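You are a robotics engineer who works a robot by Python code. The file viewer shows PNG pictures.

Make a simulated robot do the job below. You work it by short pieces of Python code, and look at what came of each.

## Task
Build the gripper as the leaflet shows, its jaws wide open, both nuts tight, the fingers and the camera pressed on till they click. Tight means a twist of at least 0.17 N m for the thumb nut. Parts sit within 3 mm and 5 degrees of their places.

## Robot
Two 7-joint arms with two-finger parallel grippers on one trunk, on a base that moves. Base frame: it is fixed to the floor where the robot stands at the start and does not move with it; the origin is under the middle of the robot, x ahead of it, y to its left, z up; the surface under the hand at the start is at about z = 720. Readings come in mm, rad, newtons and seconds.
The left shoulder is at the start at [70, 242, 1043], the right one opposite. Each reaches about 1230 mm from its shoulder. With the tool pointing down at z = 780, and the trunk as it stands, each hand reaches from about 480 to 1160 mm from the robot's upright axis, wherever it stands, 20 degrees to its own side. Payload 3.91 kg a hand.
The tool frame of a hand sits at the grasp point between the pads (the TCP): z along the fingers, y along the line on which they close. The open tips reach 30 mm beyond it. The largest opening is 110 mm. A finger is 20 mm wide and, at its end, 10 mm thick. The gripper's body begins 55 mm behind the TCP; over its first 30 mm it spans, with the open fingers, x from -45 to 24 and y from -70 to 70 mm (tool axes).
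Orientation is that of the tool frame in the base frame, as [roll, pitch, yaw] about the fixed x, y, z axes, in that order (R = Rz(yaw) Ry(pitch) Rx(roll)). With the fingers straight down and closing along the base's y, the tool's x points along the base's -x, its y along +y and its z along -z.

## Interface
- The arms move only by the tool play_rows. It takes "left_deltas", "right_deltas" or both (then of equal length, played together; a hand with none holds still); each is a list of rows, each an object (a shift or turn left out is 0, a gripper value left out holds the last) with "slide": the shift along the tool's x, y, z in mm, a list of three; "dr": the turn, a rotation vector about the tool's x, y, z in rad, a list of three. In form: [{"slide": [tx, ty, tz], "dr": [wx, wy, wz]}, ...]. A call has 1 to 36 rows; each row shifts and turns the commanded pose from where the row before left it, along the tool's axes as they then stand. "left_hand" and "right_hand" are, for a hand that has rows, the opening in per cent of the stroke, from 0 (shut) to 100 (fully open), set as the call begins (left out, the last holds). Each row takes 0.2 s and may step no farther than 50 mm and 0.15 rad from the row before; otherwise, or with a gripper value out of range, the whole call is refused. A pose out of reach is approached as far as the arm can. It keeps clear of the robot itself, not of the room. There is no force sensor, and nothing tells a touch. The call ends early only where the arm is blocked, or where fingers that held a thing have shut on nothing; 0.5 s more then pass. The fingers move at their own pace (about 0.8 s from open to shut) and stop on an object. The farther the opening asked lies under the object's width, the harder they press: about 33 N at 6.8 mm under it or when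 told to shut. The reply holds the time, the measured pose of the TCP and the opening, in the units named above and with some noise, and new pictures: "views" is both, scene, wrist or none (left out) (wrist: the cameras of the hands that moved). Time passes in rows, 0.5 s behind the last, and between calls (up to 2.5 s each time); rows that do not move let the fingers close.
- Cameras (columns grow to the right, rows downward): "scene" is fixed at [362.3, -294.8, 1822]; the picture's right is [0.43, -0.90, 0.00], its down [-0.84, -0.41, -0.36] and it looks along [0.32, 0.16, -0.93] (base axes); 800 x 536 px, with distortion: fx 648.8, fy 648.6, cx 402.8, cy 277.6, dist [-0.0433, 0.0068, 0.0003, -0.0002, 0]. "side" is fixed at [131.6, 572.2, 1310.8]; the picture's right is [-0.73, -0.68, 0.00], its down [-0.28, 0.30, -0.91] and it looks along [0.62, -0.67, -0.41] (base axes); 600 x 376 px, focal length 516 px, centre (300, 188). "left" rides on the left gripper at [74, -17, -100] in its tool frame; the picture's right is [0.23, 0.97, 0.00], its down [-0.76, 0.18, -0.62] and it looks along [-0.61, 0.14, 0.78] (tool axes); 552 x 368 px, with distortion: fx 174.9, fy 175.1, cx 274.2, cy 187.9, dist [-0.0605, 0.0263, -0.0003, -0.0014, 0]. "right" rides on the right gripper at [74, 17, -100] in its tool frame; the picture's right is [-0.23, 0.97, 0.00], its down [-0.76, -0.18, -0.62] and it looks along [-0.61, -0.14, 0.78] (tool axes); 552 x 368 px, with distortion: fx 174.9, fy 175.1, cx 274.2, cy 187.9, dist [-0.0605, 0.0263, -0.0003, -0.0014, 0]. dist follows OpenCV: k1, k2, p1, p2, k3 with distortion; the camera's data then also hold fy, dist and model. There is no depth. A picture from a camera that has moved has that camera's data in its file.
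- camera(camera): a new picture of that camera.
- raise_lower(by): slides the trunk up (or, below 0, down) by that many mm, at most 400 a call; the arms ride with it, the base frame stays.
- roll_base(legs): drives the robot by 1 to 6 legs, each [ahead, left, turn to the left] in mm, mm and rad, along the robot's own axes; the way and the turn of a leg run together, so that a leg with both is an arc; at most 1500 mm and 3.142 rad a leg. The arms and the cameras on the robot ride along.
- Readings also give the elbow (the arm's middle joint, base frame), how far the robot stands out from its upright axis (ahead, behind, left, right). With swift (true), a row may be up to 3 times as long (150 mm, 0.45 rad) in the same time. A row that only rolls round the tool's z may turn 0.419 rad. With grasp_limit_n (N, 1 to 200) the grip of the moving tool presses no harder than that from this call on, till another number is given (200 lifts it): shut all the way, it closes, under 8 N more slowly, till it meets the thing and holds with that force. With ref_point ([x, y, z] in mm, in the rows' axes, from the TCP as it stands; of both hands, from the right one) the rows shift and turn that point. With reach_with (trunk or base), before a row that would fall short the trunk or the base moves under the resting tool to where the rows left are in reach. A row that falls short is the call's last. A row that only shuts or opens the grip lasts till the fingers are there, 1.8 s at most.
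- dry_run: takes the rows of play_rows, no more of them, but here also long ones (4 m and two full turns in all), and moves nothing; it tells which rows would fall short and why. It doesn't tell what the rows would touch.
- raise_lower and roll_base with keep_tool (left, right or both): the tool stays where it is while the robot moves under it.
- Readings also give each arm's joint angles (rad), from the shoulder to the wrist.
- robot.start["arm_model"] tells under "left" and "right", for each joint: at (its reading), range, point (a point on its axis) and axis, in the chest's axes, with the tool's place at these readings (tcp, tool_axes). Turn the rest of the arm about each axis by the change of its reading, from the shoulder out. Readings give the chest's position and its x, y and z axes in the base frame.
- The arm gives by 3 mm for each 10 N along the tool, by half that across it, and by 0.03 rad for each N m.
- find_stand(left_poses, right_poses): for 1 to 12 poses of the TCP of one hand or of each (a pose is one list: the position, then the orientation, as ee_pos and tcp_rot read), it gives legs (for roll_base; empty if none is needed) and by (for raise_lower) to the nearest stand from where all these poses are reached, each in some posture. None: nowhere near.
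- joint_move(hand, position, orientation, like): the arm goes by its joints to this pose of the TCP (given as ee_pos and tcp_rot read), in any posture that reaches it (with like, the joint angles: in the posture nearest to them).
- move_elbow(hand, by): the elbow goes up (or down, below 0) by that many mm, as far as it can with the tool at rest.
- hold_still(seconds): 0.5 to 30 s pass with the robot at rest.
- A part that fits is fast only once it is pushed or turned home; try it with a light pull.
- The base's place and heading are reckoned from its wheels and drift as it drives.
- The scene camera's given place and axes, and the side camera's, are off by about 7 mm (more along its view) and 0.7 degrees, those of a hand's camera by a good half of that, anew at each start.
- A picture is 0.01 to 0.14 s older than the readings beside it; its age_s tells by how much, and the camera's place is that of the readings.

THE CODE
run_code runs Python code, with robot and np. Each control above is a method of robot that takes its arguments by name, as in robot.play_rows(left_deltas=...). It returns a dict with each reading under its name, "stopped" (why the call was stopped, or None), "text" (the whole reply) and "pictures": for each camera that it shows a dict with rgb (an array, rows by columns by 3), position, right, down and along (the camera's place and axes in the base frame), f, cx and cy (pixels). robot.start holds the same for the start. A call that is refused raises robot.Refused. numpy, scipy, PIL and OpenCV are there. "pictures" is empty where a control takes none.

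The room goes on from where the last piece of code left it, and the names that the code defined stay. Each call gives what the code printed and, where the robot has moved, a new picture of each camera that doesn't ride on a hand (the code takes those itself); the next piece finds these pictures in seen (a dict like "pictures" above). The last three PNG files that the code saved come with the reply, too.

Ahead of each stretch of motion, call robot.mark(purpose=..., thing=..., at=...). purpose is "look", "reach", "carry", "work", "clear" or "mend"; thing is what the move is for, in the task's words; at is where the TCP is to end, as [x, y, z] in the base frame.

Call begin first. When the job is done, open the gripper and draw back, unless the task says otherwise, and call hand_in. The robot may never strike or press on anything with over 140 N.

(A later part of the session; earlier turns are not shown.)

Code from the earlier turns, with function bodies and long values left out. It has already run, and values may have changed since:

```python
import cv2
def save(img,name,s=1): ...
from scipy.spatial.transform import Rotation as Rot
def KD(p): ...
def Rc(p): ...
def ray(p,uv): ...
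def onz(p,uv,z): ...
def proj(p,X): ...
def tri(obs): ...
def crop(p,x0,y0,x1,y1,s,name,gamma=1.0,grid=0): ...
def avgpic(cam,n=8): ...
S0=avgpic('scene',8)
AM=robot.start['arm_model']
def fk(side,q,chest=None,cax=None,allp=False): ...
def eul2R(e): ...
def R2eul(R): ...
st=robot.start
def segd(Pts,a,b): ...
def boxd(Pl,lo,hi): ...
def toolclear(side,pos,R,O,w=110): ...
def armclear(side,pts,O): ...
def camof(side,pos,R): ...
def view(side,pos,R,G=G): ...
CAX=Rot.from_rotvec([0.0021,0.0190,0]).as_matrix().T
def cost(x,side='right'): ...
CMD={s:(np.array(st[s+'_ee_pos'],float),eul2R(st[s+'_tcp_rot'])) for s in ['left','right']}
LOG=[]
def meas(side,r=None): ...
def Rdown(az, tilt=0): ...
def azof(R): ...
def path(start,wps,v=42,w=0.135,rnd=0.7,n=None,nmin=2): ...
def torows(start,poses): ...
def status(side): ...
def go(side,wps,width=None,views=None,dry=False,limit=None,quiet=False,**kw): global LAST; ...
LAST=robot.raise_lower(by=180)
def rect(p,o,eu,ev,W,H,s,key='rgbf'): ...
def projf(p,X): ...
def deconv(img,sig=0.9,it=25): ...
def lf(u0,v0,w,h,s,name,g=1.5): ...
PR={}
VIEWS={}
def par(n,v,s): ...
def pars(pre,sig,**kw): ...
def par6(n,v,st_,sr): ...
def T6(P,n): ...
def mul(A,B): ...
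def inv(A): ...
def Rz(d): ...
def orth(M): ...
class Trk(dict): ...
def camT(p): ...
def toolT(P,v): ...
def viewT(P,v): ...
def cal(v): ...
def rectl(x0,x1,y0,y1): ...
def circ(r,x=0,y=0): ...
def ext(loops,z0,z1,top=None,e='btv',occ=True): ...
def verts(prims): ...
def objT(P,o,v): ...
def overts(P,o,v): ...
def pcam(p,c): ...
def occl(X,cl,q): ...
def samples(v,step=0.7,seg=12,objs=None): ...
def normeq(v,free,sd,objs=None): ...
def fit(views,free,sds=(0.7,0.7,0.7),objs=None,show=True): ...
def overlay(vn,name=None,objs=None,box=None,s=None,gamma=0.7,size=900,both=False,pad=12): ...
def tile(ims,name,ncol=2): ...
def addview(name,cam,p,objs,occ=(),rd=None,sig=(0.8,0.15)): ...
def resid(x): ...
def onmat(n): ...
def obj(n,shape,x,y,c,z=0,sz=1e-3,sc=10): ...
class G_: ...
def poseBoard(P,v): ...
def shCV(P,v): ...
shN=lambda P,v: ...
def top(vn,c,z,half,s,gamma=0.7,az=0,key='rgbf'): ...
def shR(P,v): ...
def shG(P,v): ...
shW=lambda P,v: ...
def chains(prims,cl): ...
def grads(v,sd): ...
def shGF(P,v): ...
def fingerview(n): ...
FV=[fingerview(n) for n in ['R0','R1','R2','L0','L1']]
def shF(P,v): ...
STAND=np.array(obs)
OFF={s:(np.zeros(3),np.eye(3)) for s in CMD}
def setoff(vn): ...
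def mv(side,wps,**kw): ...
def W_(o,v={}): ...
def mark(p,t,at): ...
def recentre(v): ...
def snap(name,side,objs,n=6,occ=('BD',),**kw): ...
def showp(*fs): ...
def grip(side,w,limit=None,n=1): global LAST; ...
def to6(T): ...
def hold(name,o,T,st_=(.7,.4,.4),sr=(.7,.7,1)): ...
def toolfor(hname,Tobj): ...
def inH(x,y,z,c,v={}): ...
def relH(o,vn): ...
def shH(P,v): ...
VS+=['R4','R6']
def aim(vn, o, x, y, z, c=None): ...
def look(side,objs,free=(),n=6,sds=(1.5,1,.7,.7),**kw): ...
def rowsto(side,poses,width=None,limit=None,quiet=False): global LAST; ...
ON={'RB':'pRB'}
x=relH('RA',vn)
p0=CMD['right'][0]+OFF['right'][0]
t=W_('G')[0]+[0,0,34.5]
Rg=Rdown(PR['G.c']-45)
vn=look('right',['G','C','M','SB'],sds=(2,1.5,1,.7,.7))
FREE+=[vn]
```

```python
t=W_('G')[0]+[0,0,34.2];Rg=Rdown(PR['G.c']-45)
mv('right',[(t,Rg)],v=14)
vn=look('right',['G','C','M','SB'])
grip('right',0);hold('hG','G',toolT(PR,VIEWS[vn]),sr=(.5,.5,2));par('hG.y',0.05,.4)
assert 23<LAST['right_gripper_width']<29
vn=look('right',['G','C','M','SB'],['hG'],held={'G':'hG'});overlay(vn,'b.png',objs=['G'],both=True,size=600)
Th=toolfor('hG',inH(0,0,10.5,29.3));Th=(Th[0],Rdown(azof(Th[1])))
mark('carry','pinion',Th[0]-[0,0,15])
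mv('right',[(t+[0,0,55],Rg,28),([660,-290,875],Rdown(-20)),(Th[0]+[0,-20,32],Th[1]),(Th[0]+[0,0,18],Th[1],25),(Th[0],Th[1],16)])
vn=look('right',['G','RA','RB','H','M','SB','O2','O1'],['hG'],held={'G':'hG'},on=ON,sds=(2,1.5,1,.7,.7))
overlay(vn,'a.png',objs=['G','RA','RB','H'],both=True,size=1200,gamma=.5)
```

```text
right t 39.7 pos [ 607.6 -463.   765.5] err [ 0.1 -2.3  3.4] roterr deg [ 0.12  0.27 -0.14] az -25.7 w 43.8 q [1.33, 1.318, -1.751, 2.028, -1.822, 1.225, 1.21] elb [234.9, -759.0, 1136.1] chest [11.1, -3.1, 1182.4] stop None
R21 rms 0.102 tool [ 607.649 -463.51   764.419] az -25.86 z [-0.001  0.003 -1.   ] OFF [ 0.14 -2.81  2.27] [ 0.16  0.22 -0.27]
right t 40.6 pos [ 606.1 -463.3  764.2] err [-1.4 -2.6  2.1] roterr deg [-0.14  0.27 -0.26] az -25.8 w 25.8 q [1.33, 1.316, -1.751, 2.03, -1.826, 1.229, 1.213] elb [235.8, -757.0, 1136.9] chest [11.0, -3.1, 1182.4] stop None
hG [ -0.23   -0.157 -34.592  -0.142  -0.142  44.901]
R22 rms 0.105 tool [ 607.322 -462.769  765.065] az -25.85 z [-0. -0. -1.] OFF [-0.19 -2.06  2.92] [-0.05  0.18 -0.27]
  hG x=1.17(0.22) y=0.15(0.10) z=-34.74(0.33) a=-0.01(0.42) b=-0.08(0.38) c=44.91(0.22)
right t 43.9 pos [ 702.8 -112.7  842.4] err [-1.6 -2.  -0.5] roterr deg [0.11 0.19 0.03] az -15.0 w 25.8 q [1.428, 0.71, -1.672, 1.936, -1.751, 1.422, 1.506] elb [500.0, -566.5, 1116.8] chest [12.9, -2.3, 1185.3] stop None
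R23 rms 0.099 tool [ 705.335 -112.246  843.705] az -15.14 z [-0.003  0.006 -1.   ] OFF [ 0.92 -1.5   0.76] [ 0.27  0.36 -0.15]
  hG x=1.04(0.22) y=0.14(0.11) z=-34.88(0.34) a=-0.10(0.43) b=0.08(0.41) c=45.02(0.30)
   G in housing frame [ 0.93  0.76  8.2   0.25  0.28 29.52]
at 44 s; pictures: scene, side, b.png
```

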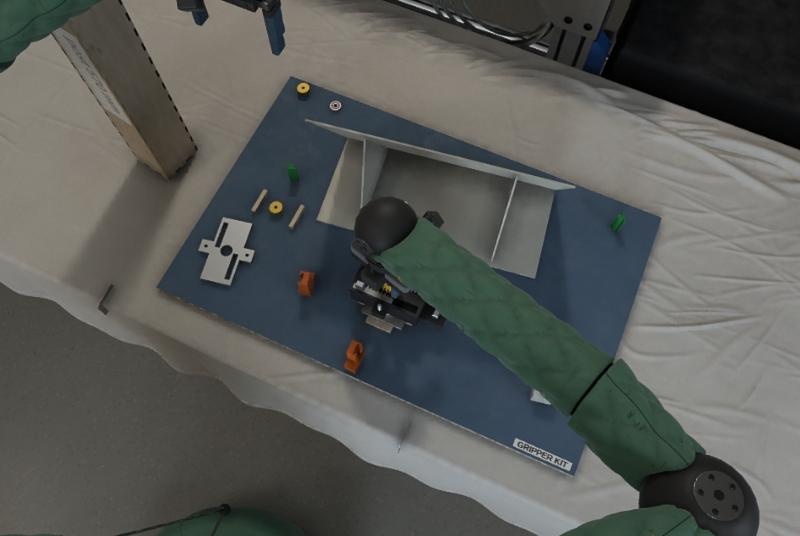

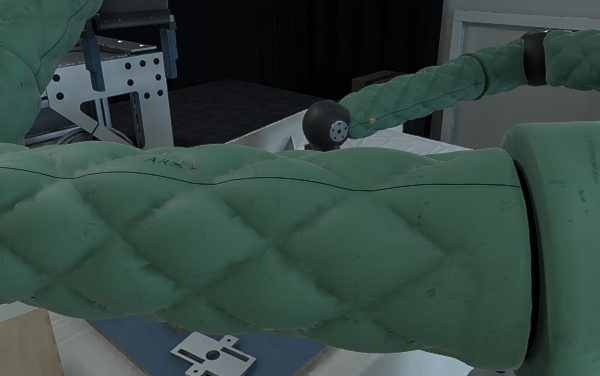

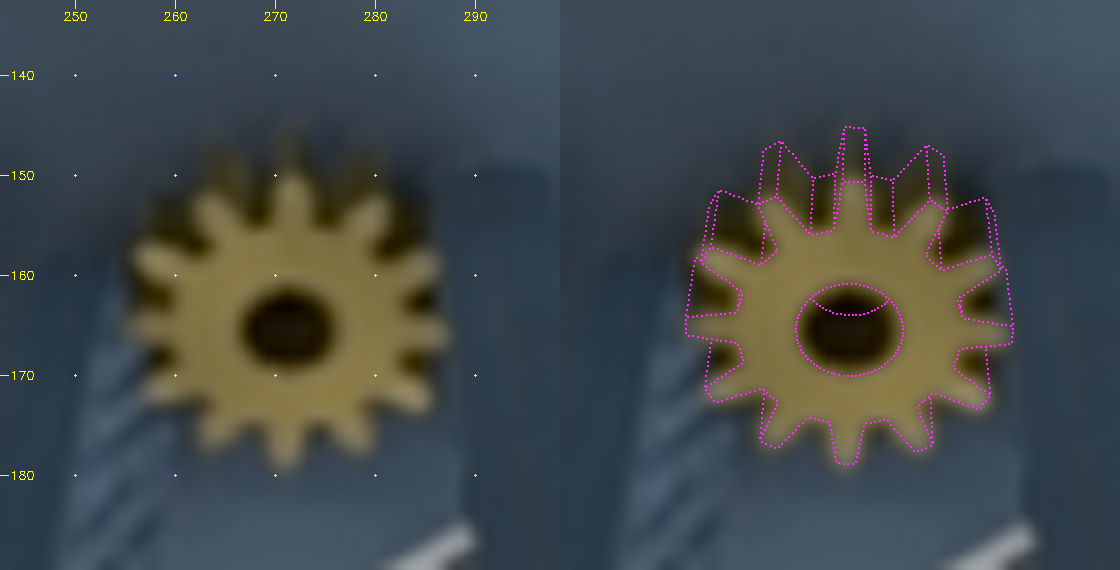

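```python
rowsto('right',[aim(vn,'G',0,0,z,29.3) for z in (8.2,7.8,6.5,4.5,2)])
vn=look('right',['G','RA','RB','H','M','SB','O2','O1'],['hG'],held={'G':'hG'},on=ON)
overlay(vn,'a.png',objs=['G','RA','RB','H'],box=(200,100,350,210),s=6,both=True,gamma=.5)
```

```text
right t 45.3 pos [ 702.9 -112.1  838.8] err [-0.6 -0.6  2.1] roterr deg [0.22 0.16 0.13] az -15.1 w 25.8 q [1.438, 0.71, -1.695, 1.936, -1.751, 1.405, 1.508] elb [499.4, -568.4, 1120.8] chest [11.3, -1.7, 1183.1] stop None
R24 rms 0.1 tool [ 704.153 -113.289  838.173] az -15.18 z [-0.003  0.006 -1.   ] OFF [ 0.66 -1.77  1.44] [0.31 0.33 0.02]
  hG x=1.08(0.22) y=0.15(0.11) z=-34.87(0.34) a=-0.10(0.43) b=-0.02(0.41) c=44.94(0.30)
   G in housing frame [-0.21 -0.25  2.69  0.26  0.16 29.4 ]
at 45 s; pictures: scene, side, a.png
```

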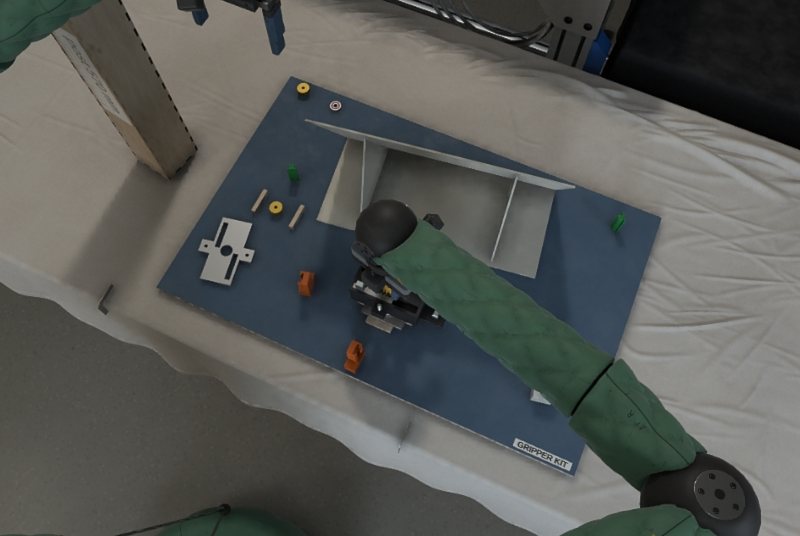

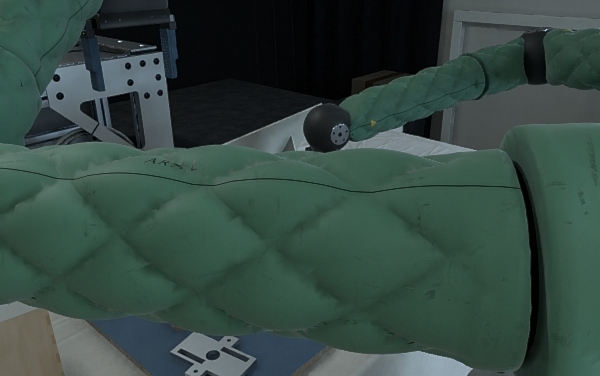

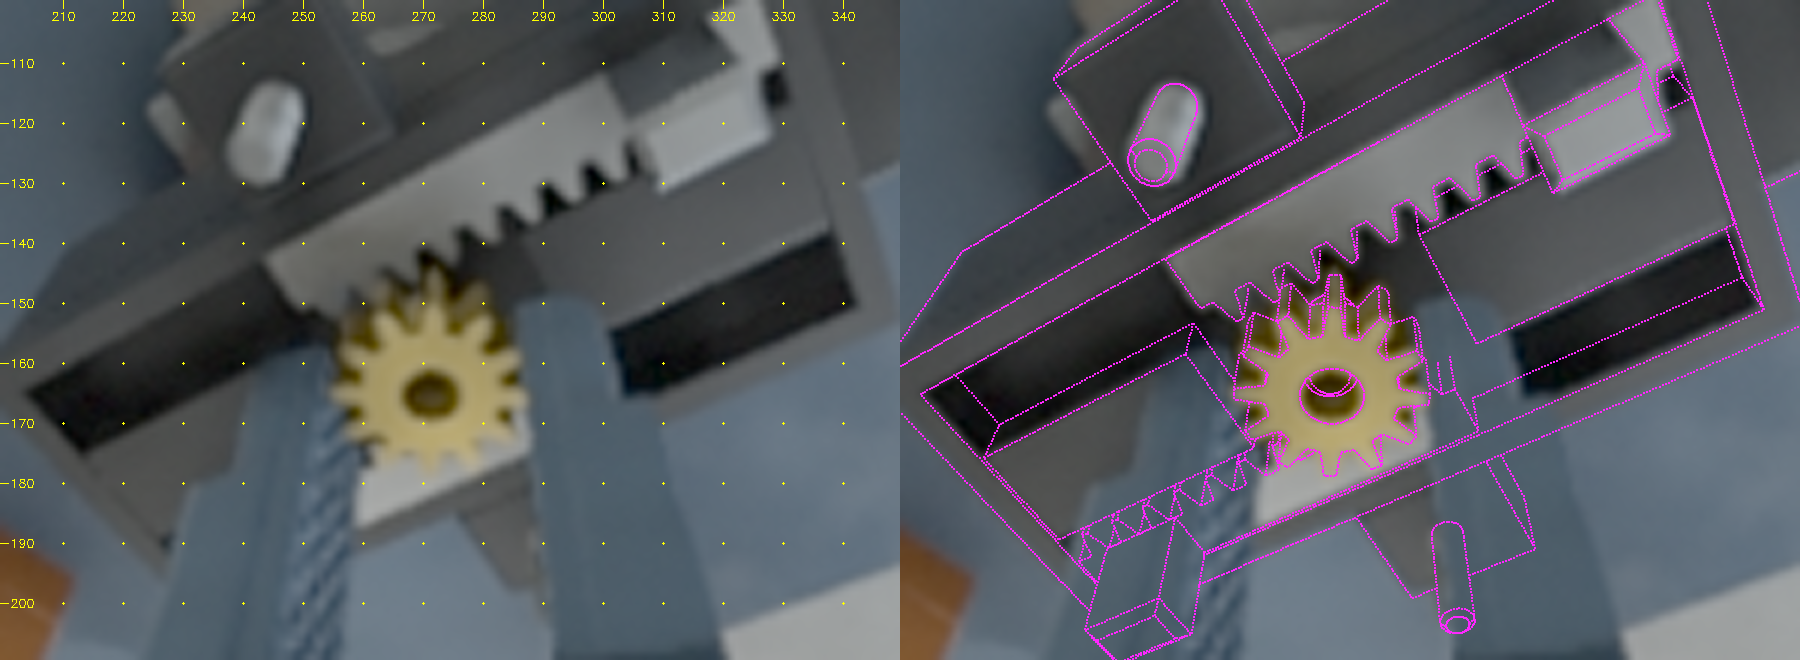

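```python
rowsto('right',[aim(vn,'G',0,0,z,29.3) for z in (1,-1,-3,-5)])
vn=look('right',['G','RA','RB','H','M','SB','O2','O1'],['hG','pRA','pRB'],held={'G':'hG'},on=ON)
overlay(vn,'a.png',objs=['G','RA','RB','H'],box=(200,100,350,210),s=6,both=True,gamma=.5)
```

```text
right t 46.3 pos [ 703.1 -112.9  831.1] err [-0.6 -1.6  2. ] roterr deg [0.05 0.21 0.23] az -15.1 w 25.8 q [1.431, 0.707, -1.696, 1.93, -1.756, 1.401, 1.508] elb [502.0, -568.2, 1118.0] chest [11.3, -1.6, 1183.2] stop None
R25 rms 0.101 tool [ 704.338 -113.26   832.459] az -15.16 z [-0.002  0.006 -1.   ] OFF [ 0.64 -2.    3.41] [0.29 0.32 0.14]
  hG x=1.06(0.22) y=0.15(0.11) z=-34.87(0.34) a=-0.05(0.43) b=0.01(0.41) c=44.96(0.27)
  pRA x=-19.00(0.41) y=45.07(0.26) z=-10.71(0.45) c=-90.15(0.54)
  pRB x=19.16(0.10) y=-45.28(0.05) z=-10.94(0.22) c=90.18(0.11)
   G in housing frame [-0.03 -0.23 -3.03  0.3   0.16 29.44]
at 46 s; pictures: scene, side, a.png
```

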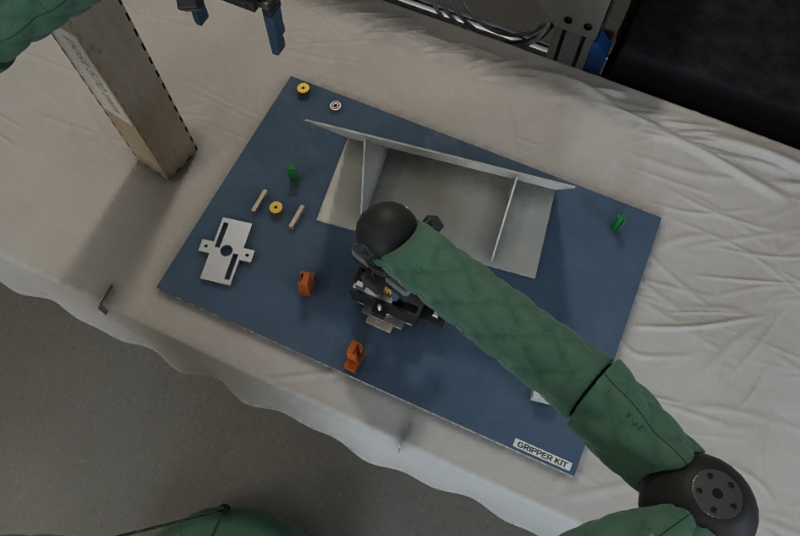

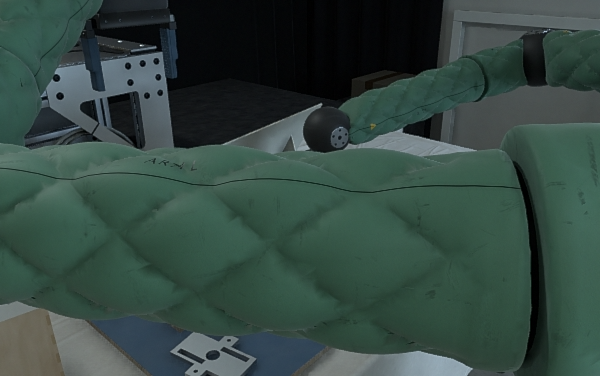

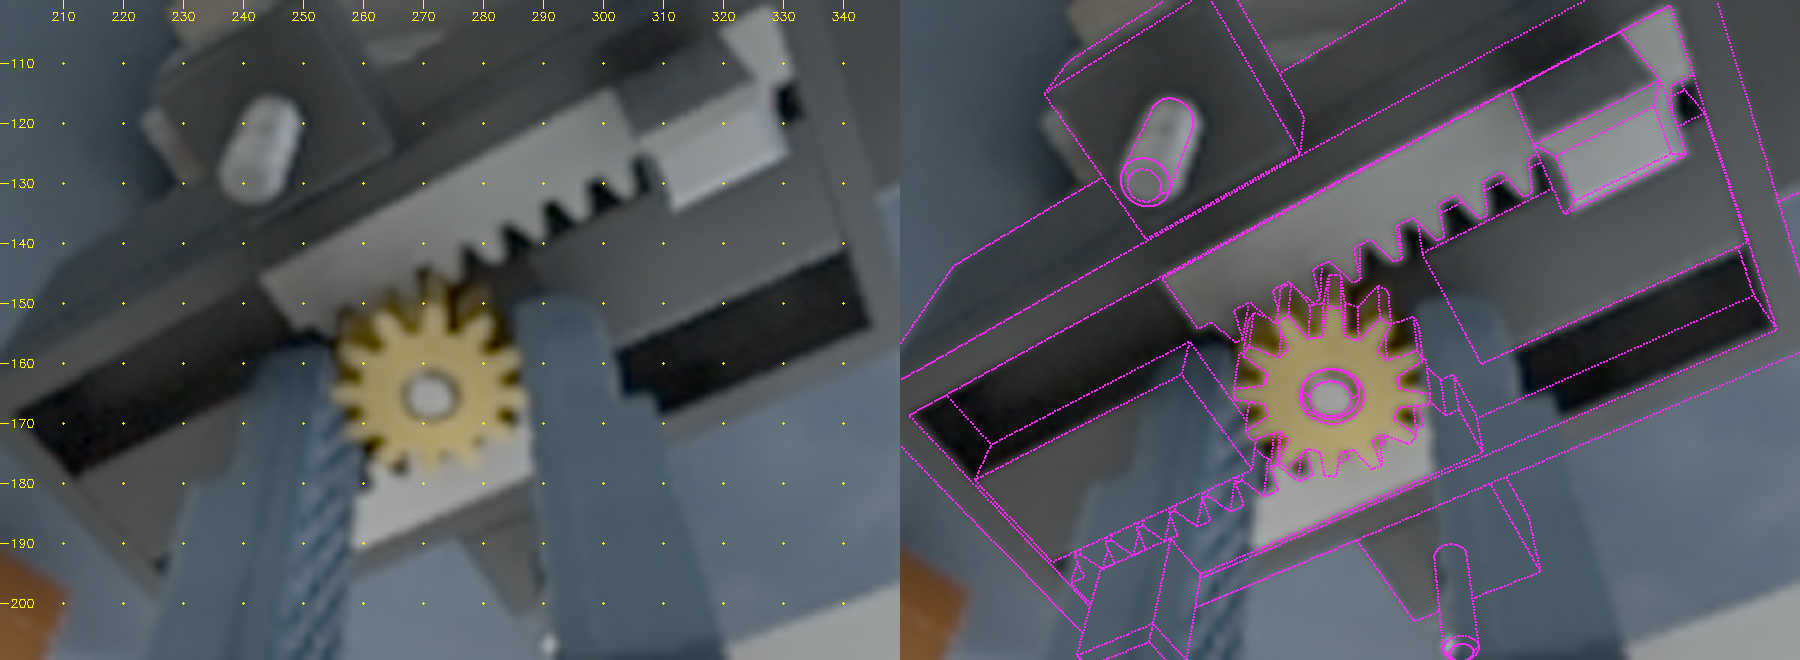

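```python
p0=CMD['right'][0]+OFF['right'][0];mark('clear','pinion',p0+[0,0,40]);grip('right',36)
par6('pG',[0,0,-10.5,0,0,29.3],[.4,.4,3],[1e-3,1e-3,3]);ON['G']='pG'
vn=look('right',['G','RA','RB','H','M','SB','O2','O1'],['pG','pRB'],on=ON)
overlay(vn,'a.png',objs=['G','RA','RB','H'],box=(200,100,350,210),s=6,both=True,gamma=.5)
```

```text
right t 47.1 pos [ 704.  -113.1  832.6] err [ 0.3 -1.8  3.5] roterr deg [-0.19  0.22  0.23] az -15.1 w 35.6 q [1.431, 0.707, -1.698, 1.929, -1.758, 1.403, 1.508] elb [501.1, -566.6, 1121.0] chest [11.3, -1.6, 1183.2] stop None
R26 rms 0.1 tool [ 705.127 -113.046  832.182] az -15.25 z [-0.002  0.002 -1.   ] OFF [ 1.43 -1.79  3.13] [0.05 0.3  0.05]
  pG x=0.06(0.25) y=-0.07(0.15) z=-11.10(0.50) c=29.29(0.19)
  pRB x=18.99(0.09) y=-45.27(0.05) z=-11.06(0.19) c=90.09(0.10)
at 47 s; pictures: scene, side, a.png
```

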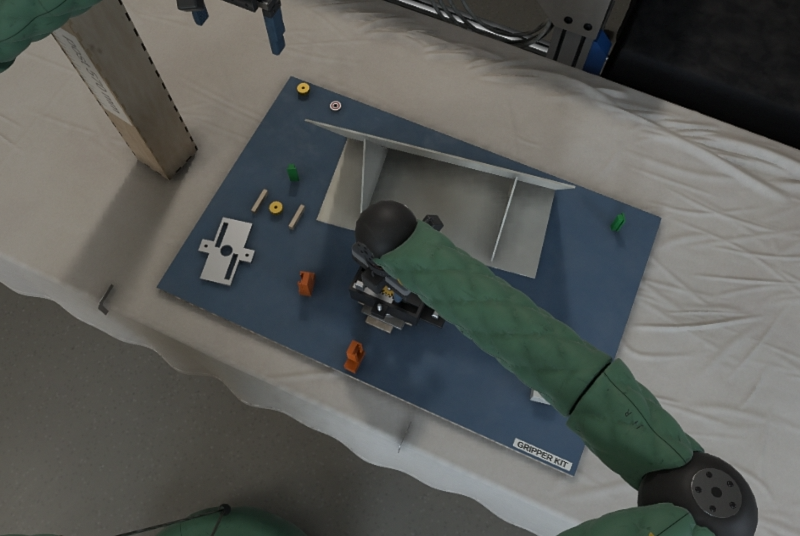

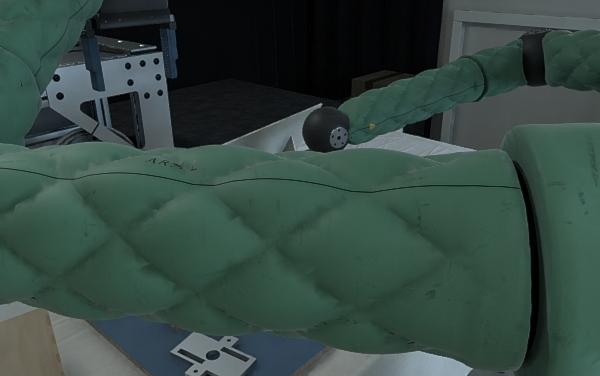

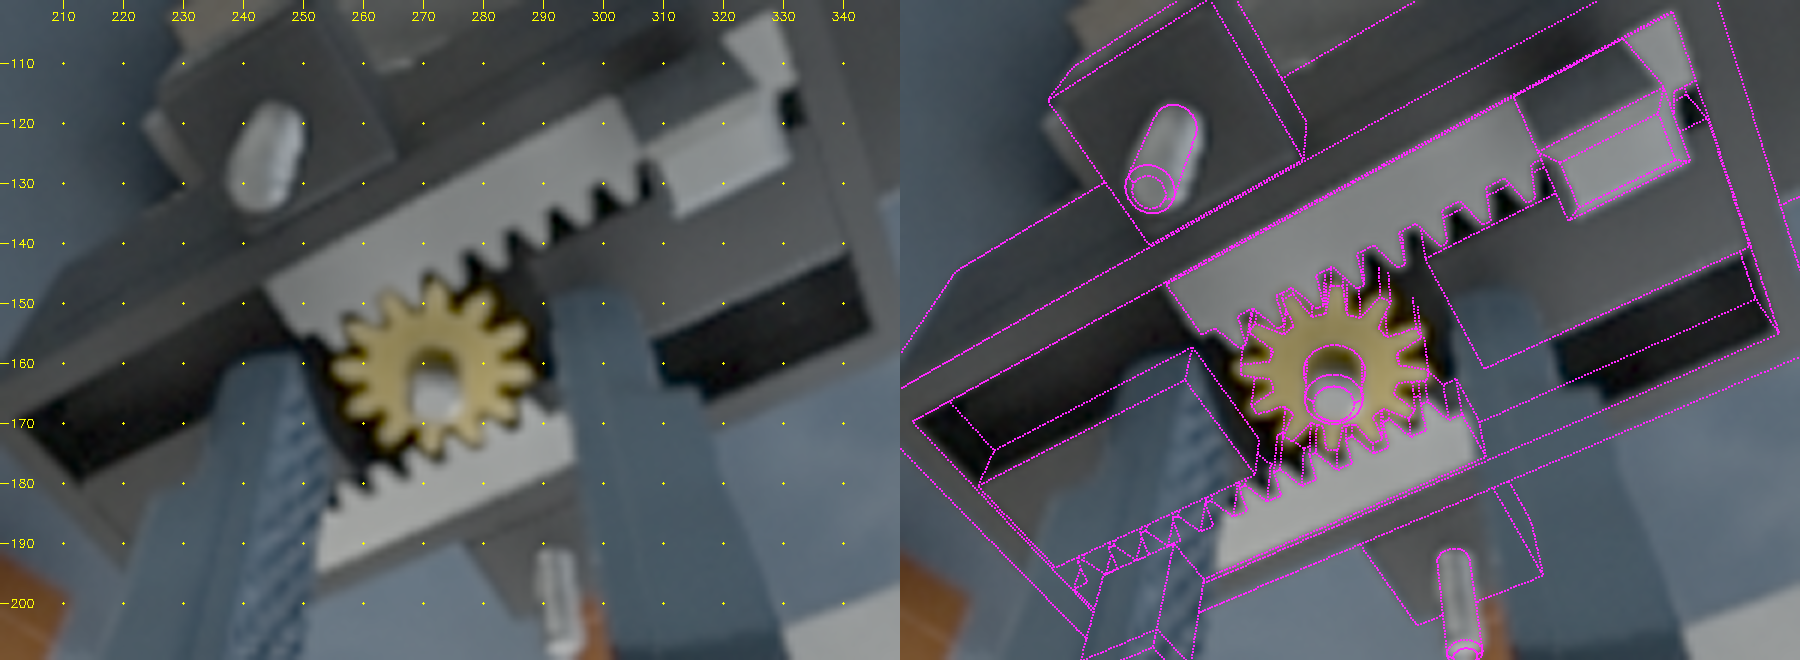

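```python
VS+=[vn];FREE+=[vn,'pG']
S2=snap('S2','scene',[])['p'];D2=snap('D2','side',[])['p'];L2=snap('L2','left',[])['p']
bc=[onz(cal('S0'),uv,720) for uv in [(135,160),(169,180),(197.5,149.5)]];bc.append(bc[0]+bc[2]-bc[1]);print(bc)
def drawbox(vn,box,s):
    c=crop(VIEWS[vn]['p'],*box,s,None,.7,40)
    for z in range(720,1200,100):
        for b in bc:
            u=(projf(cal(vn),np.r_[b[:2],z])[0]-box[:2]+.5)*s
            if abs(u).max()<5000: cv2.circle(c,tuple(u.astype(int).tolist()),3,(255,0,0),-1);cv2.putText(c,str(z),tuple(u.astype(int).tolist()),0,.5,(255,0,0))
    return c
tile([drawbox('S2',(0,0,220,200),4),drawbox('D0',(0,80,220,280),4),drawbox('L2',(332,50,552,250),4),drawbox('D2',(0,176,220,376),4)],'a.png')
status('left')
```

```text
[array([767.462, 476.179, 720.   ]), array([756.856, 389.169, 720.   ]), array([840.26 , 374.756, 720.   ]), array([850.866, 461.766, 720.   ])]
left t 47.1 pos [ 838.9  169.7 1168.6] err [-1.5 -0.7  0.1] roterr deg [ 0.    0.11 -0.  ] az 179.8 w 110.0 q [1.464, 0.59, -1.061, 1.587, 1.477, -2.026, 0.948] elb [538.4, 515.0, 1150.2] chest [11.3, -1.6, 1183.2] stop None
at 47 s; pictures: a.png
```

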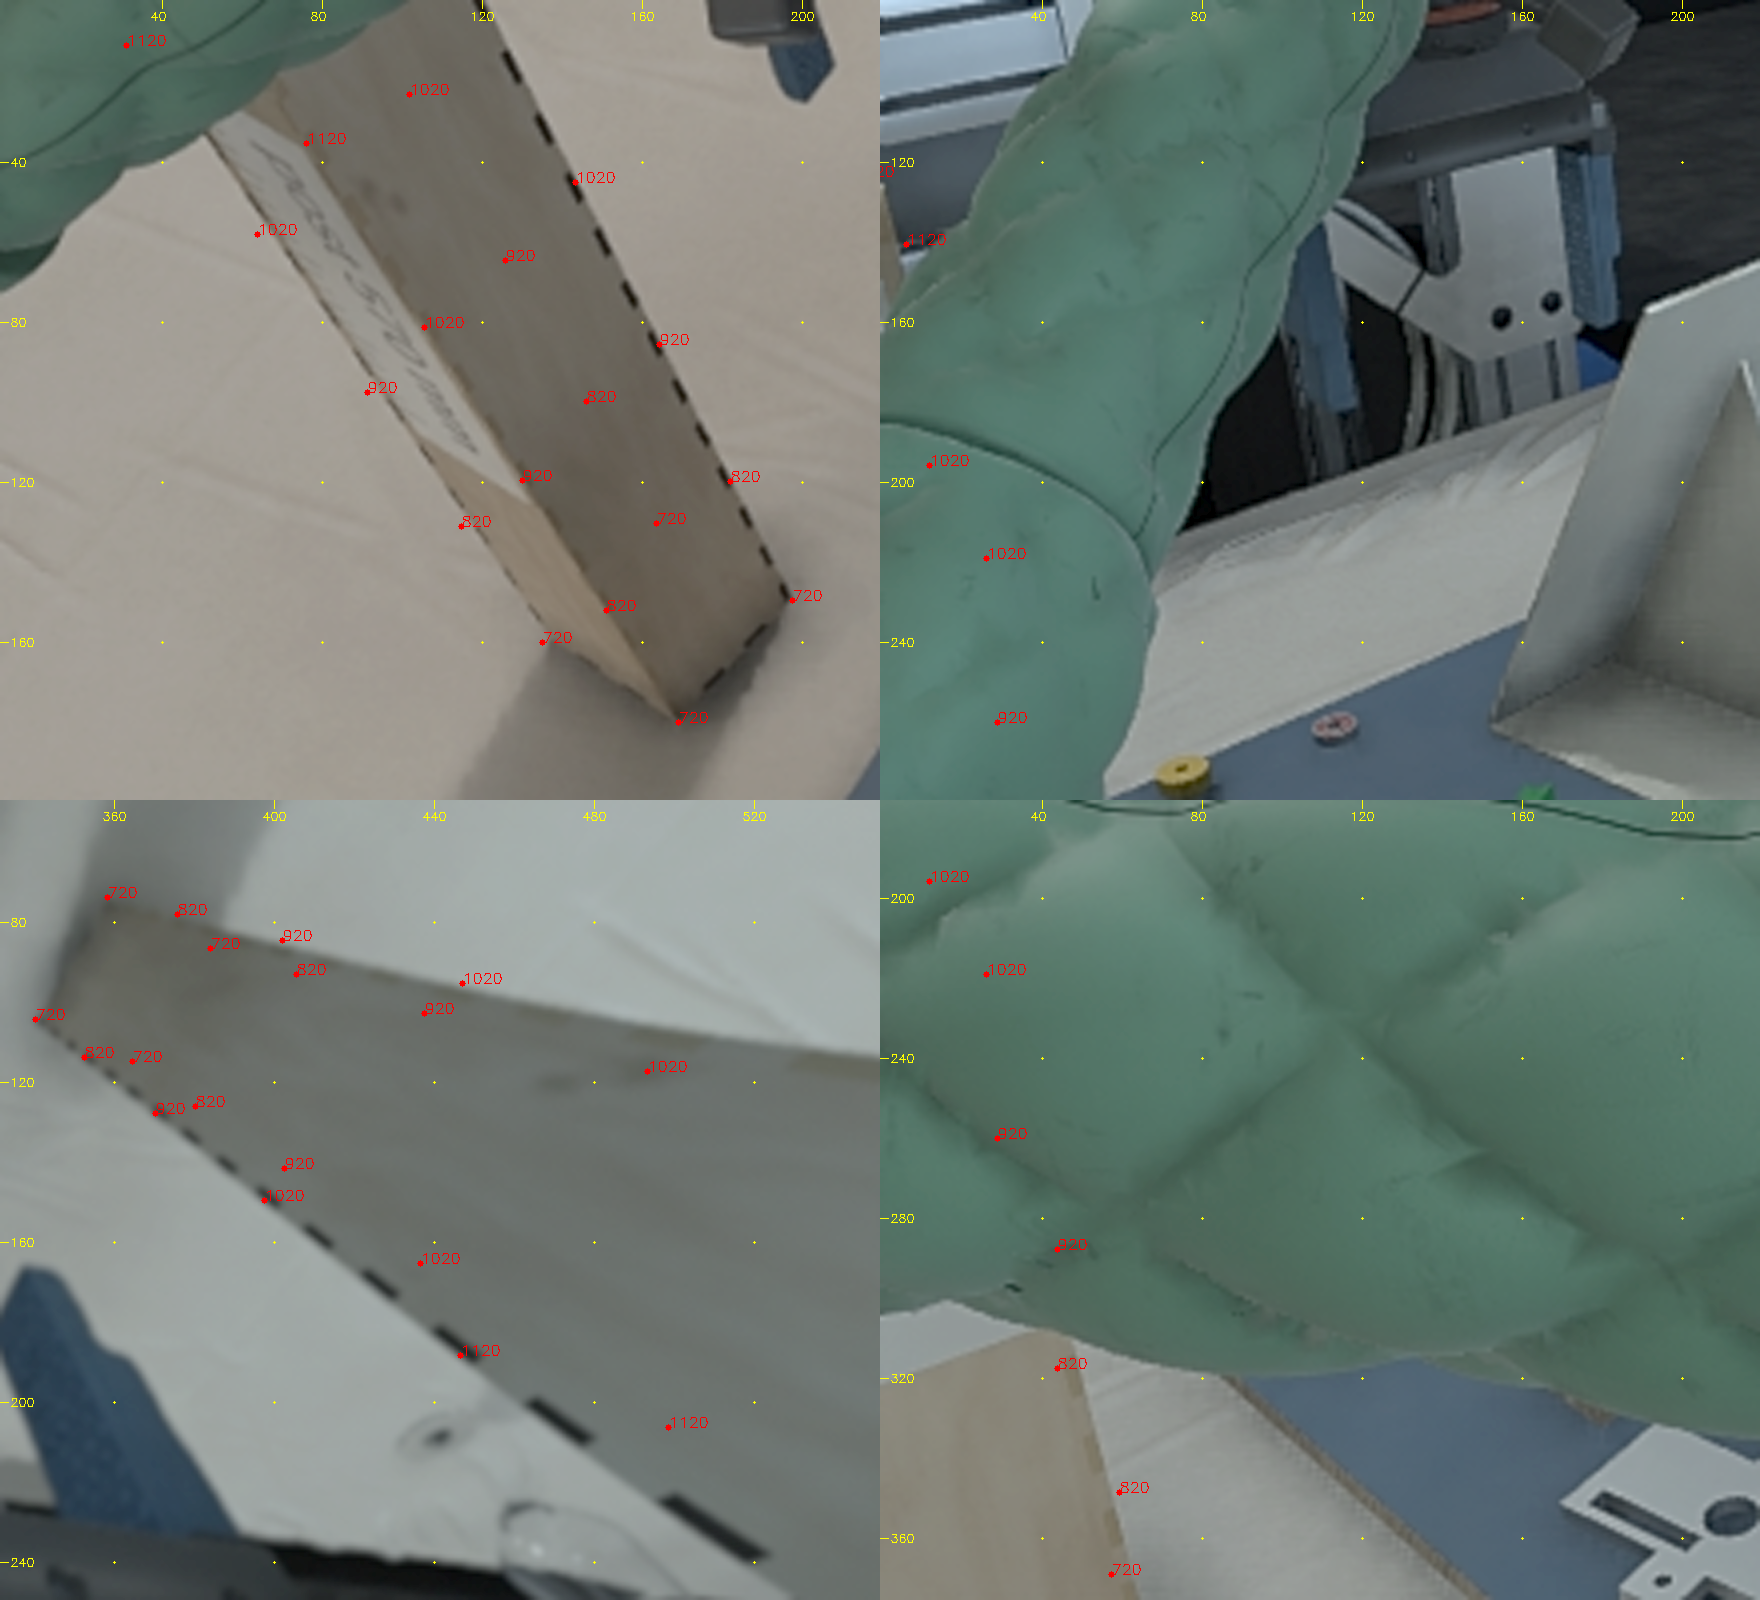

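```python
BOX=np.array([np.r_[(bc[i]+(bc[(i+1)%4]-bc[i])*t)[:2],z] for i in range(4) for t in (0,.33,.66) for z in np.linspace(720,1295,30)])
g0=cv2.cvtColor(S0['rgb'][100:190,120:210],cv2.COLOR_RGB2GRAY).astype(np.float32);g2=cv2.cvtColor(S2['rgb'][100:190,120:210],cv2.COLOR_RGB2GRAY).astype(np.float32)
print('post shift px',cv2.phaseCorrelate(g0,g2,cv2.createHanningWindow((90,90),cv2.CV_32F)))
def chest(): return np.array(LAST['chest position'])+[9.7,0,0]
def ikstep(side,q,T,ch,its=4):
    q=np.array(q,float)
    for it in range(its):
        p,R=fk(side,q,ch,CAX);J=[]
        for i in range(7):
            d=q.copy();d[i]+=1e-4;p2,R2_=fk(side,d,ch,CAX);J.append(np.r_[(p2-p)/1000,Rot.from_matrix(R2_@R.T).as_rotvec()]/1e-4)
        q+=np.linalg.pinv(np.array(J).T)@np.r_[(T[0]-p)/1000,Rot.from_matrix(T[1]@R.T).as_rotvec()]
    return q
def swivel(side,q):
    p,R,pts=fk(side,q,chest(),CAX,True);a=pts[5]-pts[1];a/=np.linalg.norm(a);e=pts[3]-pts[1];e-=a*(e@a);up=np.array([0,0,1.]);up-=a*(up@a);up/=np.linalg.norm(up);return np.degrees(np.arcsin(e@up/np.linalg.norm(e)))
for a,b in zip(LOG[:-1],LOG[1:]):
    A,B=meas('right',a),meas('right',b)
    if np.linalg.norm(A[0]-B[0])<25: continue
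    q=a['right_joint angles']
    for T in path(A,[B]): q=ikstep('right',q,T,chest(),2)
    print('from %.1f minnorm %.1f actual %.1f'%(swivel('right',a['right_joint angles']),swivel('right',q),swivel('right',b['right_joint angles'])),q,b['right_joint angles'])
print(swivel('left',LAST['left_joint angles']),swivel('right',st['right_joint angles']))
```

```text
post shift px ((0.030794840080446306, 0.10493085849568473), 0.947750793033176)
from 5.9 minnorm 7.8 actual 7.8 [ 1.437  0.819 -1.698  1.267 -1.594  1.318  0.321] [1.44, 0.824, -1.698, 1.278, -1.597, 1.321, 0.33]
from 7.8 minnorm 8.6 actual 8.3 [ 1.401  0.802 -1.704  1.236 -1.601  1.28   0.311] [1.403, 0.806, -1.7, 1.25, -1.606, 1.286, 0.321]
from 8.4 minnorm 6.0 actual 5.7 [ 1.508  0.763 -1.753  1.903 -1.704  1.37  -0.423] [1.51, 0.764, -1.745, 1.908, -1.702, 1.379, -0.421]
from 5.8 minnorm 3.7 actual 5.2 [ 1.342  0.994 -1.678  2.072 -1.834  1.373  1.739] [1.381, 0.988, -1.724, 2.073, -1.826, 1.353, 1.751]
from 5.2 minnorm 5.8 actual 5.5 [ 1.348  0.976 -1.739  2.048 -1.861  1.313  1.748] [1.344, 0.976, -1.731, 2.051, -1.864, 1.318, 1.752]
from 5.5 minnorm -2.4 actual -0.8 [ 1.367  0.653 -1.597  1.954 -1.784  1.49   2.871] [1.398, 0.649, -1.63, 1.955, -1.77, 1.468, 2.88]
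from -0.8 minnorm 11.3 actual 10.7 [ 1.379  1.331 -1.776  2.038 -1.801  1.239  1.209] [1.356, 1.328, -1.744, 2.042, -1.805, 1.251, 1.215]
from 11.5 minnorm 1.7 actual 1.8 [ 1.423  0.713 -1.671  1.933 -1.755  1.422  1.501] [1.428, 0.71, -1.672, 1.936, -1.751, 1.422, 1.506]
-22.81376290563809 -17.6066683348387
at 47 s; pictures: none, as the robot has not moved
```

```python
def setswivel(side,q,target):
    q=np.array(q,float);T=fk(side,q,chest(),CAX)
    for it in range(200):
        s=swivel(side,q)
        if abs(s-target)<1: break
        J=[]
        for i in range(7):
            d=q.copy();d[i]+=1e-4;p2,R2_=fk(side,d,chest(),CAX);J.append(np.r_[(p2-T[0])/1000,Rot.from_matrix(R2_@T[1].T).as_rotvec()]/1e-4)
        n=np.linalg.svd(np.array(J).T)[2][-1]*0.04
        q=ikstep(side,q+n*np.sign((swivel(side,q+n)-s)*(target-s)),T,chest(),3)
    return q
def sim(side,q,start,wps,**kw):
    ps=path(start,wps,**kw);c=[];qs=[];rg=np.array(AM[side]['range'])
    for T in ps:
        q=ikstep(side,q,T,chest(),2);p,R,pts=fk(side,q,chest(),CAX,True);qs.append(q)
        c.append([armclear(side,pts,BOX),armclear(side,pts,STAND),toolclear(side,p,R,BOX),toolclear(side,p,R,STAND,40)])
    qs=np.array(qs);print(len(ps),'rows; clear arm-post,arm-stand,tool-post,tool-stand',np.min(c,0).round(),'joint margin',np.minimum(qs-rg[:,0],rg[:,1]-qs).min(0).round(2),'elb',pts[3].round(),'sw %.0f'%swivel(side,q),'q7 %.2f'%q[6])
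    return q,ps[-1]
be=W_('BE')[0];n2=W_('N2')[0];cv=W_('CV')[0];n1=W_('N1')[0];hc=W_('H')[0]
for sw in (15,35,55):
    q=setswivel('left',LAST['left_joint angles'],sw);print('swivel',sw,q,fk('left',q,chest(),CAX,True)[2][3]);T=CMD['left']
    for w in ([([1000,200,960],Rdown(180)),(be+[0,0,100],Rdown(180)),(be+[0,0,32],Rdown(180))],
              [(be+[-10,15,120],Rdown(180)),([880,215,880],Rdown(180)),([730,170,885],Rdown(180)),([700,0,885],Rdown(180)),(hc+[0,0,75],Rdown(180)),(hc+[0,0,32],Rdown(180))],
              [(hc+[0,0,75],Rdown(180)),(cv+[0,0,130],Rdown(191)),(cv+[0,0,32],Rdown(191))],[(cv+[0,0,130],Rdown(191)),(hc+[0,0,75],Rdown(270))],
              [([720,150,885],Rdown(250)),([880,230,880],Rdown(270)),(n2+[0,0,100],Rdown(330)),(n2+[0,0,32],Rdown(340))]):
        q,T=sim('left',q,T,w)
```

```text
swivel 15 [ 2.001  0.641 -1.854  1.587  1.908 -1.555  0.89 ] [ 500.184  537.94  1359.613]
13 rows; clear arm-post,arm-stand,tool-post,tool-stand [-24.  83. 125.  39.] joint margin [0.98 0.68 0.63 0.75 0.96 0.46 2.12] elb [ 606.  356. 1114.] sw 19 q7 0.49
19 rows; clear arm-post,arm-stand,tool-post,tool-stand [-24.  73.  93.  26.] joint margin [1.2  0.65 0.54 0.6  1.08 0.73 1.55] elb [ 613.  342. 1209.] sw 18 q7 1.45
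13 rows; clear arm-post,arm-stand,tool-post,tool-stand [ 81. 103. 121.  99.] joint margin [1.2  0.65 0.43 0.47 1.24 0.79 1.53] elb [ 487.  602. 1193.] sw 21 q7 1.42
15 rows; clear arm-post,arm-stand,tool-post,tool-stand [ 82. 103. 121.  70.] joint margin [ 1.2   0.66  0.43  0.47  1.23  0.79 -0.02] elb [ 610.  349. 1234.] sw 18 q7 3.02
22 rows; clear arm-post,arm-stand,tool-post,tool-stand [-42.  70.  98.   4.] joint margin [ 1.21  0.68  0.55  0.6   1.01  0.76 -0.19] elb [ 599.  389. 1123.] sw 23 q7 3.19
swivel 35 [ 2.253  0.531 -2.248  1.587  2.158 -1.327  0.775] [ 471.502  491.955 1464.977]
13 rows; clear arm-post,arm-stand,tool-post,tool-stand [ -4.  83. 125.  39.] joint margin [0.73 0.62 0.29 0.75 0.71 0.69 2.24] elb [ 615.  330. 1160.] sw 38 q7 0.44
19 rows; clear arm-post,arm-stand,tool-post,tool-stand [-6. 73. 93. 26.] joint margin [0.9  0.48 0.12 0.6  0.76 0.88 1.62] elb [ 599.  259. 1341.] sw 43 q7 1.38
13 rows; clear arm-post,arm-stand,tool-post,tool-stand [ 96. 103. 121.  99.] joint margin [ 0.86  0.49 -0.05  0.47  0.94  1.12  1.55] elb [ 537.  490. 1340.] sw 48 q7 1.45
15 rows; clear arm-post,arm-stand,tool-post,tool-stand [ 97. 103. 121.  70.] joint margin [ 0.85  0.39 -0.05  0.47  0.73  1.23  0.17] elb [ 569.  215. 1418.] sw 54 q7 2.84
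22 rows; clear arm-post,arm-stand,tool-post,tool-stand [-5. 70. 98.  4.] joint margin [ 0.82  0.42 -0.04  0.6   0.39  0.97 -0.04] elb [ 616.  328. 1193.] sw 57 q7 3.04
swivel 55 [ 2.434  0.344 -2.591  1.587  2.469 -1.129  0.583] [ 443.539  407.277 1551.27 ]
13 rows; clear arm-post,arm-stand,tool-post,tool-stand [ 31.  78. 125.  39.] joint margin [ 0.56  0.53 -0.04  0.75  0.4   0.89  2.42] elb [ 621.  292. 1195.] sw 56 q7 0.35
19 rows; clear arm-post,arm-stand,tool-post,tool-stand [30. 73. 93. 26.] joint margin [ 0.72  0.23 -0.22  0.6   0.42  0.99  1.9 ] elb [ 551.  134. 1430.] sw 68 q7 1.10
13 rows; clear arm-post,arm-stand,tool-post,tool-stand [138. 103. 121.  99.] joint margin [ 0.68  0.24 -0.42  0.47  0.46  1.41  1.91] elb [ 560.  291. 1432.] sw 79 q7 1.09
15 rows; clear arm-post,arm-stand,tool-post,tool-stand [138. 103. 121.  70.] joint margin [ 0.67  0.03 -0.41  0.47 -0.19  1.51  0.84] elb [ 479.   35. 1487.] sw 88 q7 2.16
22 rows; clear arm-post,arm-stand,tool-post,tool-stand [70. 70. 98.  4.] joint margin [ 0.66  0.05 -0.66  0.6  -0.39  1.06  0.25] elb [ 622.  228. 1217.] sw 85 q7 2.75
at 47 s; pictures: none, as the robot has not moved
```

```python
_chest=chest
for dz in (90,120):
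  chest=lambda dz=dz:_chest()+[0,0,dz]
  for sw in (20,35):
    q=setswivel('left',LAST['left_joint angles'],sw);print('dz',dz,'swivel',sw,q,fk('left',q,chest(),CAX,True)[2][3]);T=(CMD['left'][0]+[0,0,dz],CMD['left'][1])
    for w in ([([990,175,1030],Rdown(150)),(be+[0,0,100],Rdown(140)),(be+[0,0,32],Rdown(140))],
              [(be+[-10,15,110],Rdown(140)),([880,205,880],Rdown(140)),([730,170,885],Rdown(160)),([700,0,885],Rdown(170)),(hc+[0,0,75],Rdown(170)),(hc+[0,0,32],Rdown(170))],
              [(hc+[0,0,75],Rdown(170)),(cv+[0,0,130],Rdown(191)),(cv+[0,0,32],Rdown(191))],[(cv+[0,0,130],Rdown(191)),(hc+[0,0,75],Rdown(90))],
              [([720,150,885],Rdown(120)),([880,210,880],Rdown(150)),(n2+[0,0,100],Rdown(240)),(n2+[0,0,32],Rdown(240))]):
        q,T=sim('left',q,T,w)
chest=_chest
```

```text
dz 90 swivel 20 [ 2.073  0.621 -1.963  1.587  1.97  -1.493  0.866] [ 492.73   529.648 1478.506]
15 rows; clear arm-post,arm-stand,tool-post,tool-stand [-10.  77. 129.  36.] joint margin [0.91 0.6  0.58 0.58 0.9  0.52 2.17] elb [ 603.  314. 1147.] sw 21 q7 -0.29
19 rows; clear arm-post,arm-stand,tool-post,tool-stand [-16.  67. 107.  22.] joint margin [1.26 0.61 0.43 0.62 1.05 0.83 1.72] elb [ 617.  320. 1257.] sw 21 q7 1.28
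13 rows; clear arm-post,arm-stand,tool-post,tool-stand [ 81. 103. 121.  92.] joint margin [1.27 0.61 0.33 0.54 1.3  0.9  1.55] elb [ 511.  572. 1250.] sw 26 q7 1.45
17 rows; clear arm-post,arm-stand,tool-post,tool-stand [ 80. 104. 121.  69.] joint margin [1.26 0.61 0.34 0.53 1.27 0.92 1.55] elb [ 617.  323. 1295.] sw 23 q7 -0.12
26 rows; clear arm-post,arm-stand,tool-post,tool-stand [-28.  64. 100.  24.] joint margin [1.23 0.63 0.4  0.55 0.89 0.87 1.6 ] elb [ 601.  342. 1159.] sw 29 q7 1.34
dz 90 swivel 35 [ 2.253  0.531 -2.248  1.587  2.158 -1.327  0.775] [ 471.502  491.955 1554.977]
15 rows; clear arm-post,arm-stand,tool-post,tool-stand [  7.  76. 129.  36.] joint margin [0.74 0.57 0.32 0.58 0.71 0.69 2.26] elb [ 609.  302. 1168.] sw 33 q7 -0.32
19 rows; clear arm-post,arm-stand,tool-post,tool-stand [ -6.  67. 107.  22.] joint margin [1.06 0.48 0.14 0.62 0.84 0.91 1.74] elb [ 617.  256. 1349.] sw 39 q7 1.26
13 rows; clear arm-post,arm-stand,tool-post,tool-stand [ 88. 103. 121.  92.] joint margin [ 1.02  0.48 -0.02  0.54  1.09  1.14  1.48] elb [ 560.  484. 1352.] sw 47 q7 1.52
17 rows; clear arm-post,arm-stand,tool-post,tool-stand [ 89. 104. 121.  69.] joint margin [ 1.01  0.52 -0.02  0.53  1.12  1.09  1.49] elb [ 614.  279. 1363.] sw 35 q7 -0.14
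26 rows; clear arm-post,arm-stand,tool-post,tool-stand [-12.  64. 100.  24.] joint margin [1.06 0.54 0.15 0.55 0.58 0.96 1.66] elb [ 610.  321. 1184.] sw 47 q7 1.29
dz 120 swivel 20 [ 2.073  0.621 -1.963  1.587  1.97  -1.493  0.866] [ 492.73   529.648 1508.506]
16 rows; clear arm-post,arm-stand,tool-post,tool-stand [ -8.  71. 129.  36.] joint margin [0.91 0.56 0.58 0.48 0.9  0.53 2.17] elb [ 599.  292. 1153.] sw 21 q7 -0.34
19 rows; clear arm-post,arm-stand,tool-post,tool-stand [-13.  67. 107.  22.] joint margin [1.29 0.58 0.41 0.54 1.04 0.85 1.72] elb [ 617.  315. 1266.] sw 20 q7 1.28
13 rows; clear arm-post,arm-stand,tool-post,tool-stand [ 80. 103. 121.  92.] joint margin [1.31 0.6  0.33 0.57 1.33 0.92 1.55] elb [ 515.  564. 1262.] sw 27 q7 1.45
17 rows; clear arm-post,arm-stand,tool-post,tool-stand [ 81. 104. 121.  69.] joint margin [1.3  0.6  0.33 0.56 1.29 0.95 1.55] elb [ 618.  316. 1309.] sw 23 q7 -0.12
26 rows; clear arm-post,arm-stand,tool-post,tool-stand [-25.  64. 100.  24.] joint margin [1.26 0.6  0.38 0.45 0.88 0.89 1.63] elb [ 598.  320. 1161.] sw 29 q7 1.30
dz 120 swivel 35 [ 2.253  0.531 -2.248  1.587  2.158 -1.327  0.775] [ 471.502  491.955 1584.977]
16 rows; clear arm-post,arm-stand,tool-post,tool-stand [  9.  71. 129.  36.] joint margin [0.73 0.53 0.32 0.48 0.71 0.69 2.25] elb [ 605.  283. 1169.] sw 32 q7 -0.36
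19 rows; clear arm-post,arm-stand,tool-post,tool-stand [ -4.  67. 107.  22.] joint margin [1.09 0.46 0.12 0.54 0.84 0.92 1.74] elb [ 620.  250. 1357.] sw 39 q7 1.26
13 rows; clear arm-post,arm-stand,tool-post,tool-stand [ 86. 103. 121.  92.] joint margin [ 1.07  0.47 -0.03  0.57  1.12  1.16  1.47] elb [ 568.  475. 1359.] sw 47 q7 1.54
17 rows; clear arm-post,arm-stand,tool-post,tool-stand [ 87. 104. 121.  69.] joint margin [ 1.06  0.5  -0.03  0.56  1.13  1.12  1.47] elb [ 617.  269. 1376.] sw 36 q7 -0.13
26 rows; clear arm-post,arm-stand,tool-post,tool-stand [ -9.  64. 100.  24.] joint margin [1.1  0.52 0.12 0.45 0.57 0.96 1.69] elb [ 605.  303. 1181.] sw 47 q7 1.25
at 47 s; pictures: none, as the robot has not moved
```

```python
def armclear(side,pts,O): return min((segd(O,pts[1],pts[3])-54).min(),(segd(O,pts[3],pts[5])-44).min(),(segd(O,pts[4],pts[5])-42).min())
q=np.array(LAST['left_joint angles'])
for sw in (-22,-15,-8,0,10,25,45):
    q=setswivel('left',q,sw);pts=fk('left',q,chest(),CAX,True)[2];print(sw,pts[3],armclear('left',pts,BOX).round())
T=CMD['left']
for w in ([([1000,165,1040],Rdown(150)),(be+[0,0,140],Rdown(140)),(be+[0,0,32],Rdown(140))],
          [(be+[0,0,190],Rdown(140)),([990,120,1060],Rdown(140)),([760,-40,1070],Rdown(160)),(hc+[0,0,170],Rdown(170)),(hc+[0,0,32],Rdown(170))],
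          [(hc+[0,0,75],Rdown(170)),(cv+[0,0,130],Rdown(191)),(cv+[0,0,32],Rdown(191))],[(cv+[0,0,130],Rdown(191)),(hc+[0,0,75],Rdown(90))],
          [(hc+[0,0,170],Rdown(100)),([760,-40,1070],Rdown(130)),([990,140,1060],Rdown(190)),(n2+[0,-20,160],Rdown(220)),(n2+[0,0,32],Rdown(220))]):
    q,T=sim('left',q,T,w)
```

```text
-22 [ 547.183  517.051 1147.269] 17.0
-15 [ 538.657  533.233 1190.898] 16.0
-8 [ 530.997  541.816 1227.645] 17.0
0 [ 521.255  546.497 1271.804] 24.0
10 [ 507.432  543.466 1330.473] 45.0
25 [ 485.101  518.501 1416.979] 85.0
45 [ 456.129  450.988 1514.719] 132.0
14 rows; clear arm-post,arm-stand,tool-post,tool-stand [ 28. 100. 132.  36.] joint margin [0.63 0.6  0.13 0.75 0.56 0.77 2.36] elb [ 617.  323. 1168.] sw 41 q7 -0.27
23 rows; clear arm-post,arm-stand,tool-post,tool-stand [ 40. 106. 185.  40.] joint margin [0.72 0.34 0.08 0.75 0.6  0.75 1.92] elb [ 574.  188. 1401.] sw 58 q7 1.08
13 rows; clear arm-post,arm-stand,tool-post,tool-stand [122. 121. 121.  92.] joint margin [ 0.72  0.35 -0.34  0.47  0.69  1.31  1.71] elb [ 558.  344. 1419.] sw 71 q7 1.30
17 rows; clear arm-post,arm-stand,tool-post,tool-stand [123. 122. 121.  69.] joint margin [ 0.72  0.49 -0.33  0.47  0.82  1.12  1.72] elb [ 589.  265. 1372.] sw 43 q7 -0.21
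24 rows; clear arm-post,arm-stand,tool-post,tool-stand [ 32. 137. 168.  41.] joint margin [ 0.74  0.5  -0.04  0.73  0.38  0.84  2.  ] elb [ 616.  328. 1193.] sw 57 q7 0.95
at 47 s; pictures: none, as the robot has not moved
```

```python
p0=CMD['right'][0]+OFF['right'][0]
mark('clear','pinion',[720,-430,920])
mv('right',[(p0+[0,0,42],Rdown(-15),22),([712,-250,905],Rdown(-12)),([720,-430,920],Rdown(-5))])
mark('reach','bearing',be+[0,0,32])
LAST=robot.move_elbow(hand='left',by=385);print(LAST['text']);status('left');print(swivel('left',LAST['left_joint angles']))
```

```text
right t 50.6 pos [ 716.8 -428.1  919.9] err [-1.8  0.1  3. ] roterr deg [ 0.11 -0.11 -0.16] az -5.2 w 35.9 q [1.52, 1.178, -1.635, 1.902, -1.637, 1.459, 0.819] elb [309.9, -727.5, 1167.0] chest [11.3, -2.0, 1182.1] stop None
time_s: 51.5
left_ee_pos: [837.9, 168.9, 1160.6]
left_tcp_rot: [3.129, -0.019, 3.134]
left_gripper_width: 110.0
left_joint angles: [1.478, 0.602, -1.105, 1.59, 1.497, -1.998, 0.948]
left_elbow: [536.7, 522.2, 1160.0]
left hand out of reach, approached as far as the arm can: row 1
right_ee_pos: [716.8, -427.6, 920.2]
right_tcp_rot: [-3.14, -0.007, -0.09]
right_gripper_width: 35.9
right_joint angles: [1.515, 1.178, -1.637, 1.901, -1.641, 1.454, 0.819]
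right_elbow: [309.5, -730.9, 1171.0]
trunk travel left (down, up): [-631.0, 309.0]
robot x, y, heading: [-1.8, 1.9, 0.005]
stands out: [906.0, 270.0, 617.0, 816.0]
chest position: [11.3, -2.3, 1186.1]
chest axes: [[1.0, 0.0003, -0.0093], [-0.0003, 1.0, 0.0021], [0.0093, -0.0021, 1.0]]
stopped (left hand): the arm was blocked; the commanded pose is now the measured one
left t 51.5 pos [ 837.9  168.9 1160.6] err [-2.5 -1.5 -7.9] roterr deg [ 0.35  0.63 -0.23] az 179.6 w 110.0 q [1.478, 0.602, -1.105, 1.59, 1.497, -1.998, 0.948] elb [536.7, 522.2, 1160.0] chest [11.3, -2.3, 1186.1] stop stopped (left hand): the arm was blocked; the commanded pose is now the measured one
-20.666068903650824
at 51 s; pictures: scene, side
```

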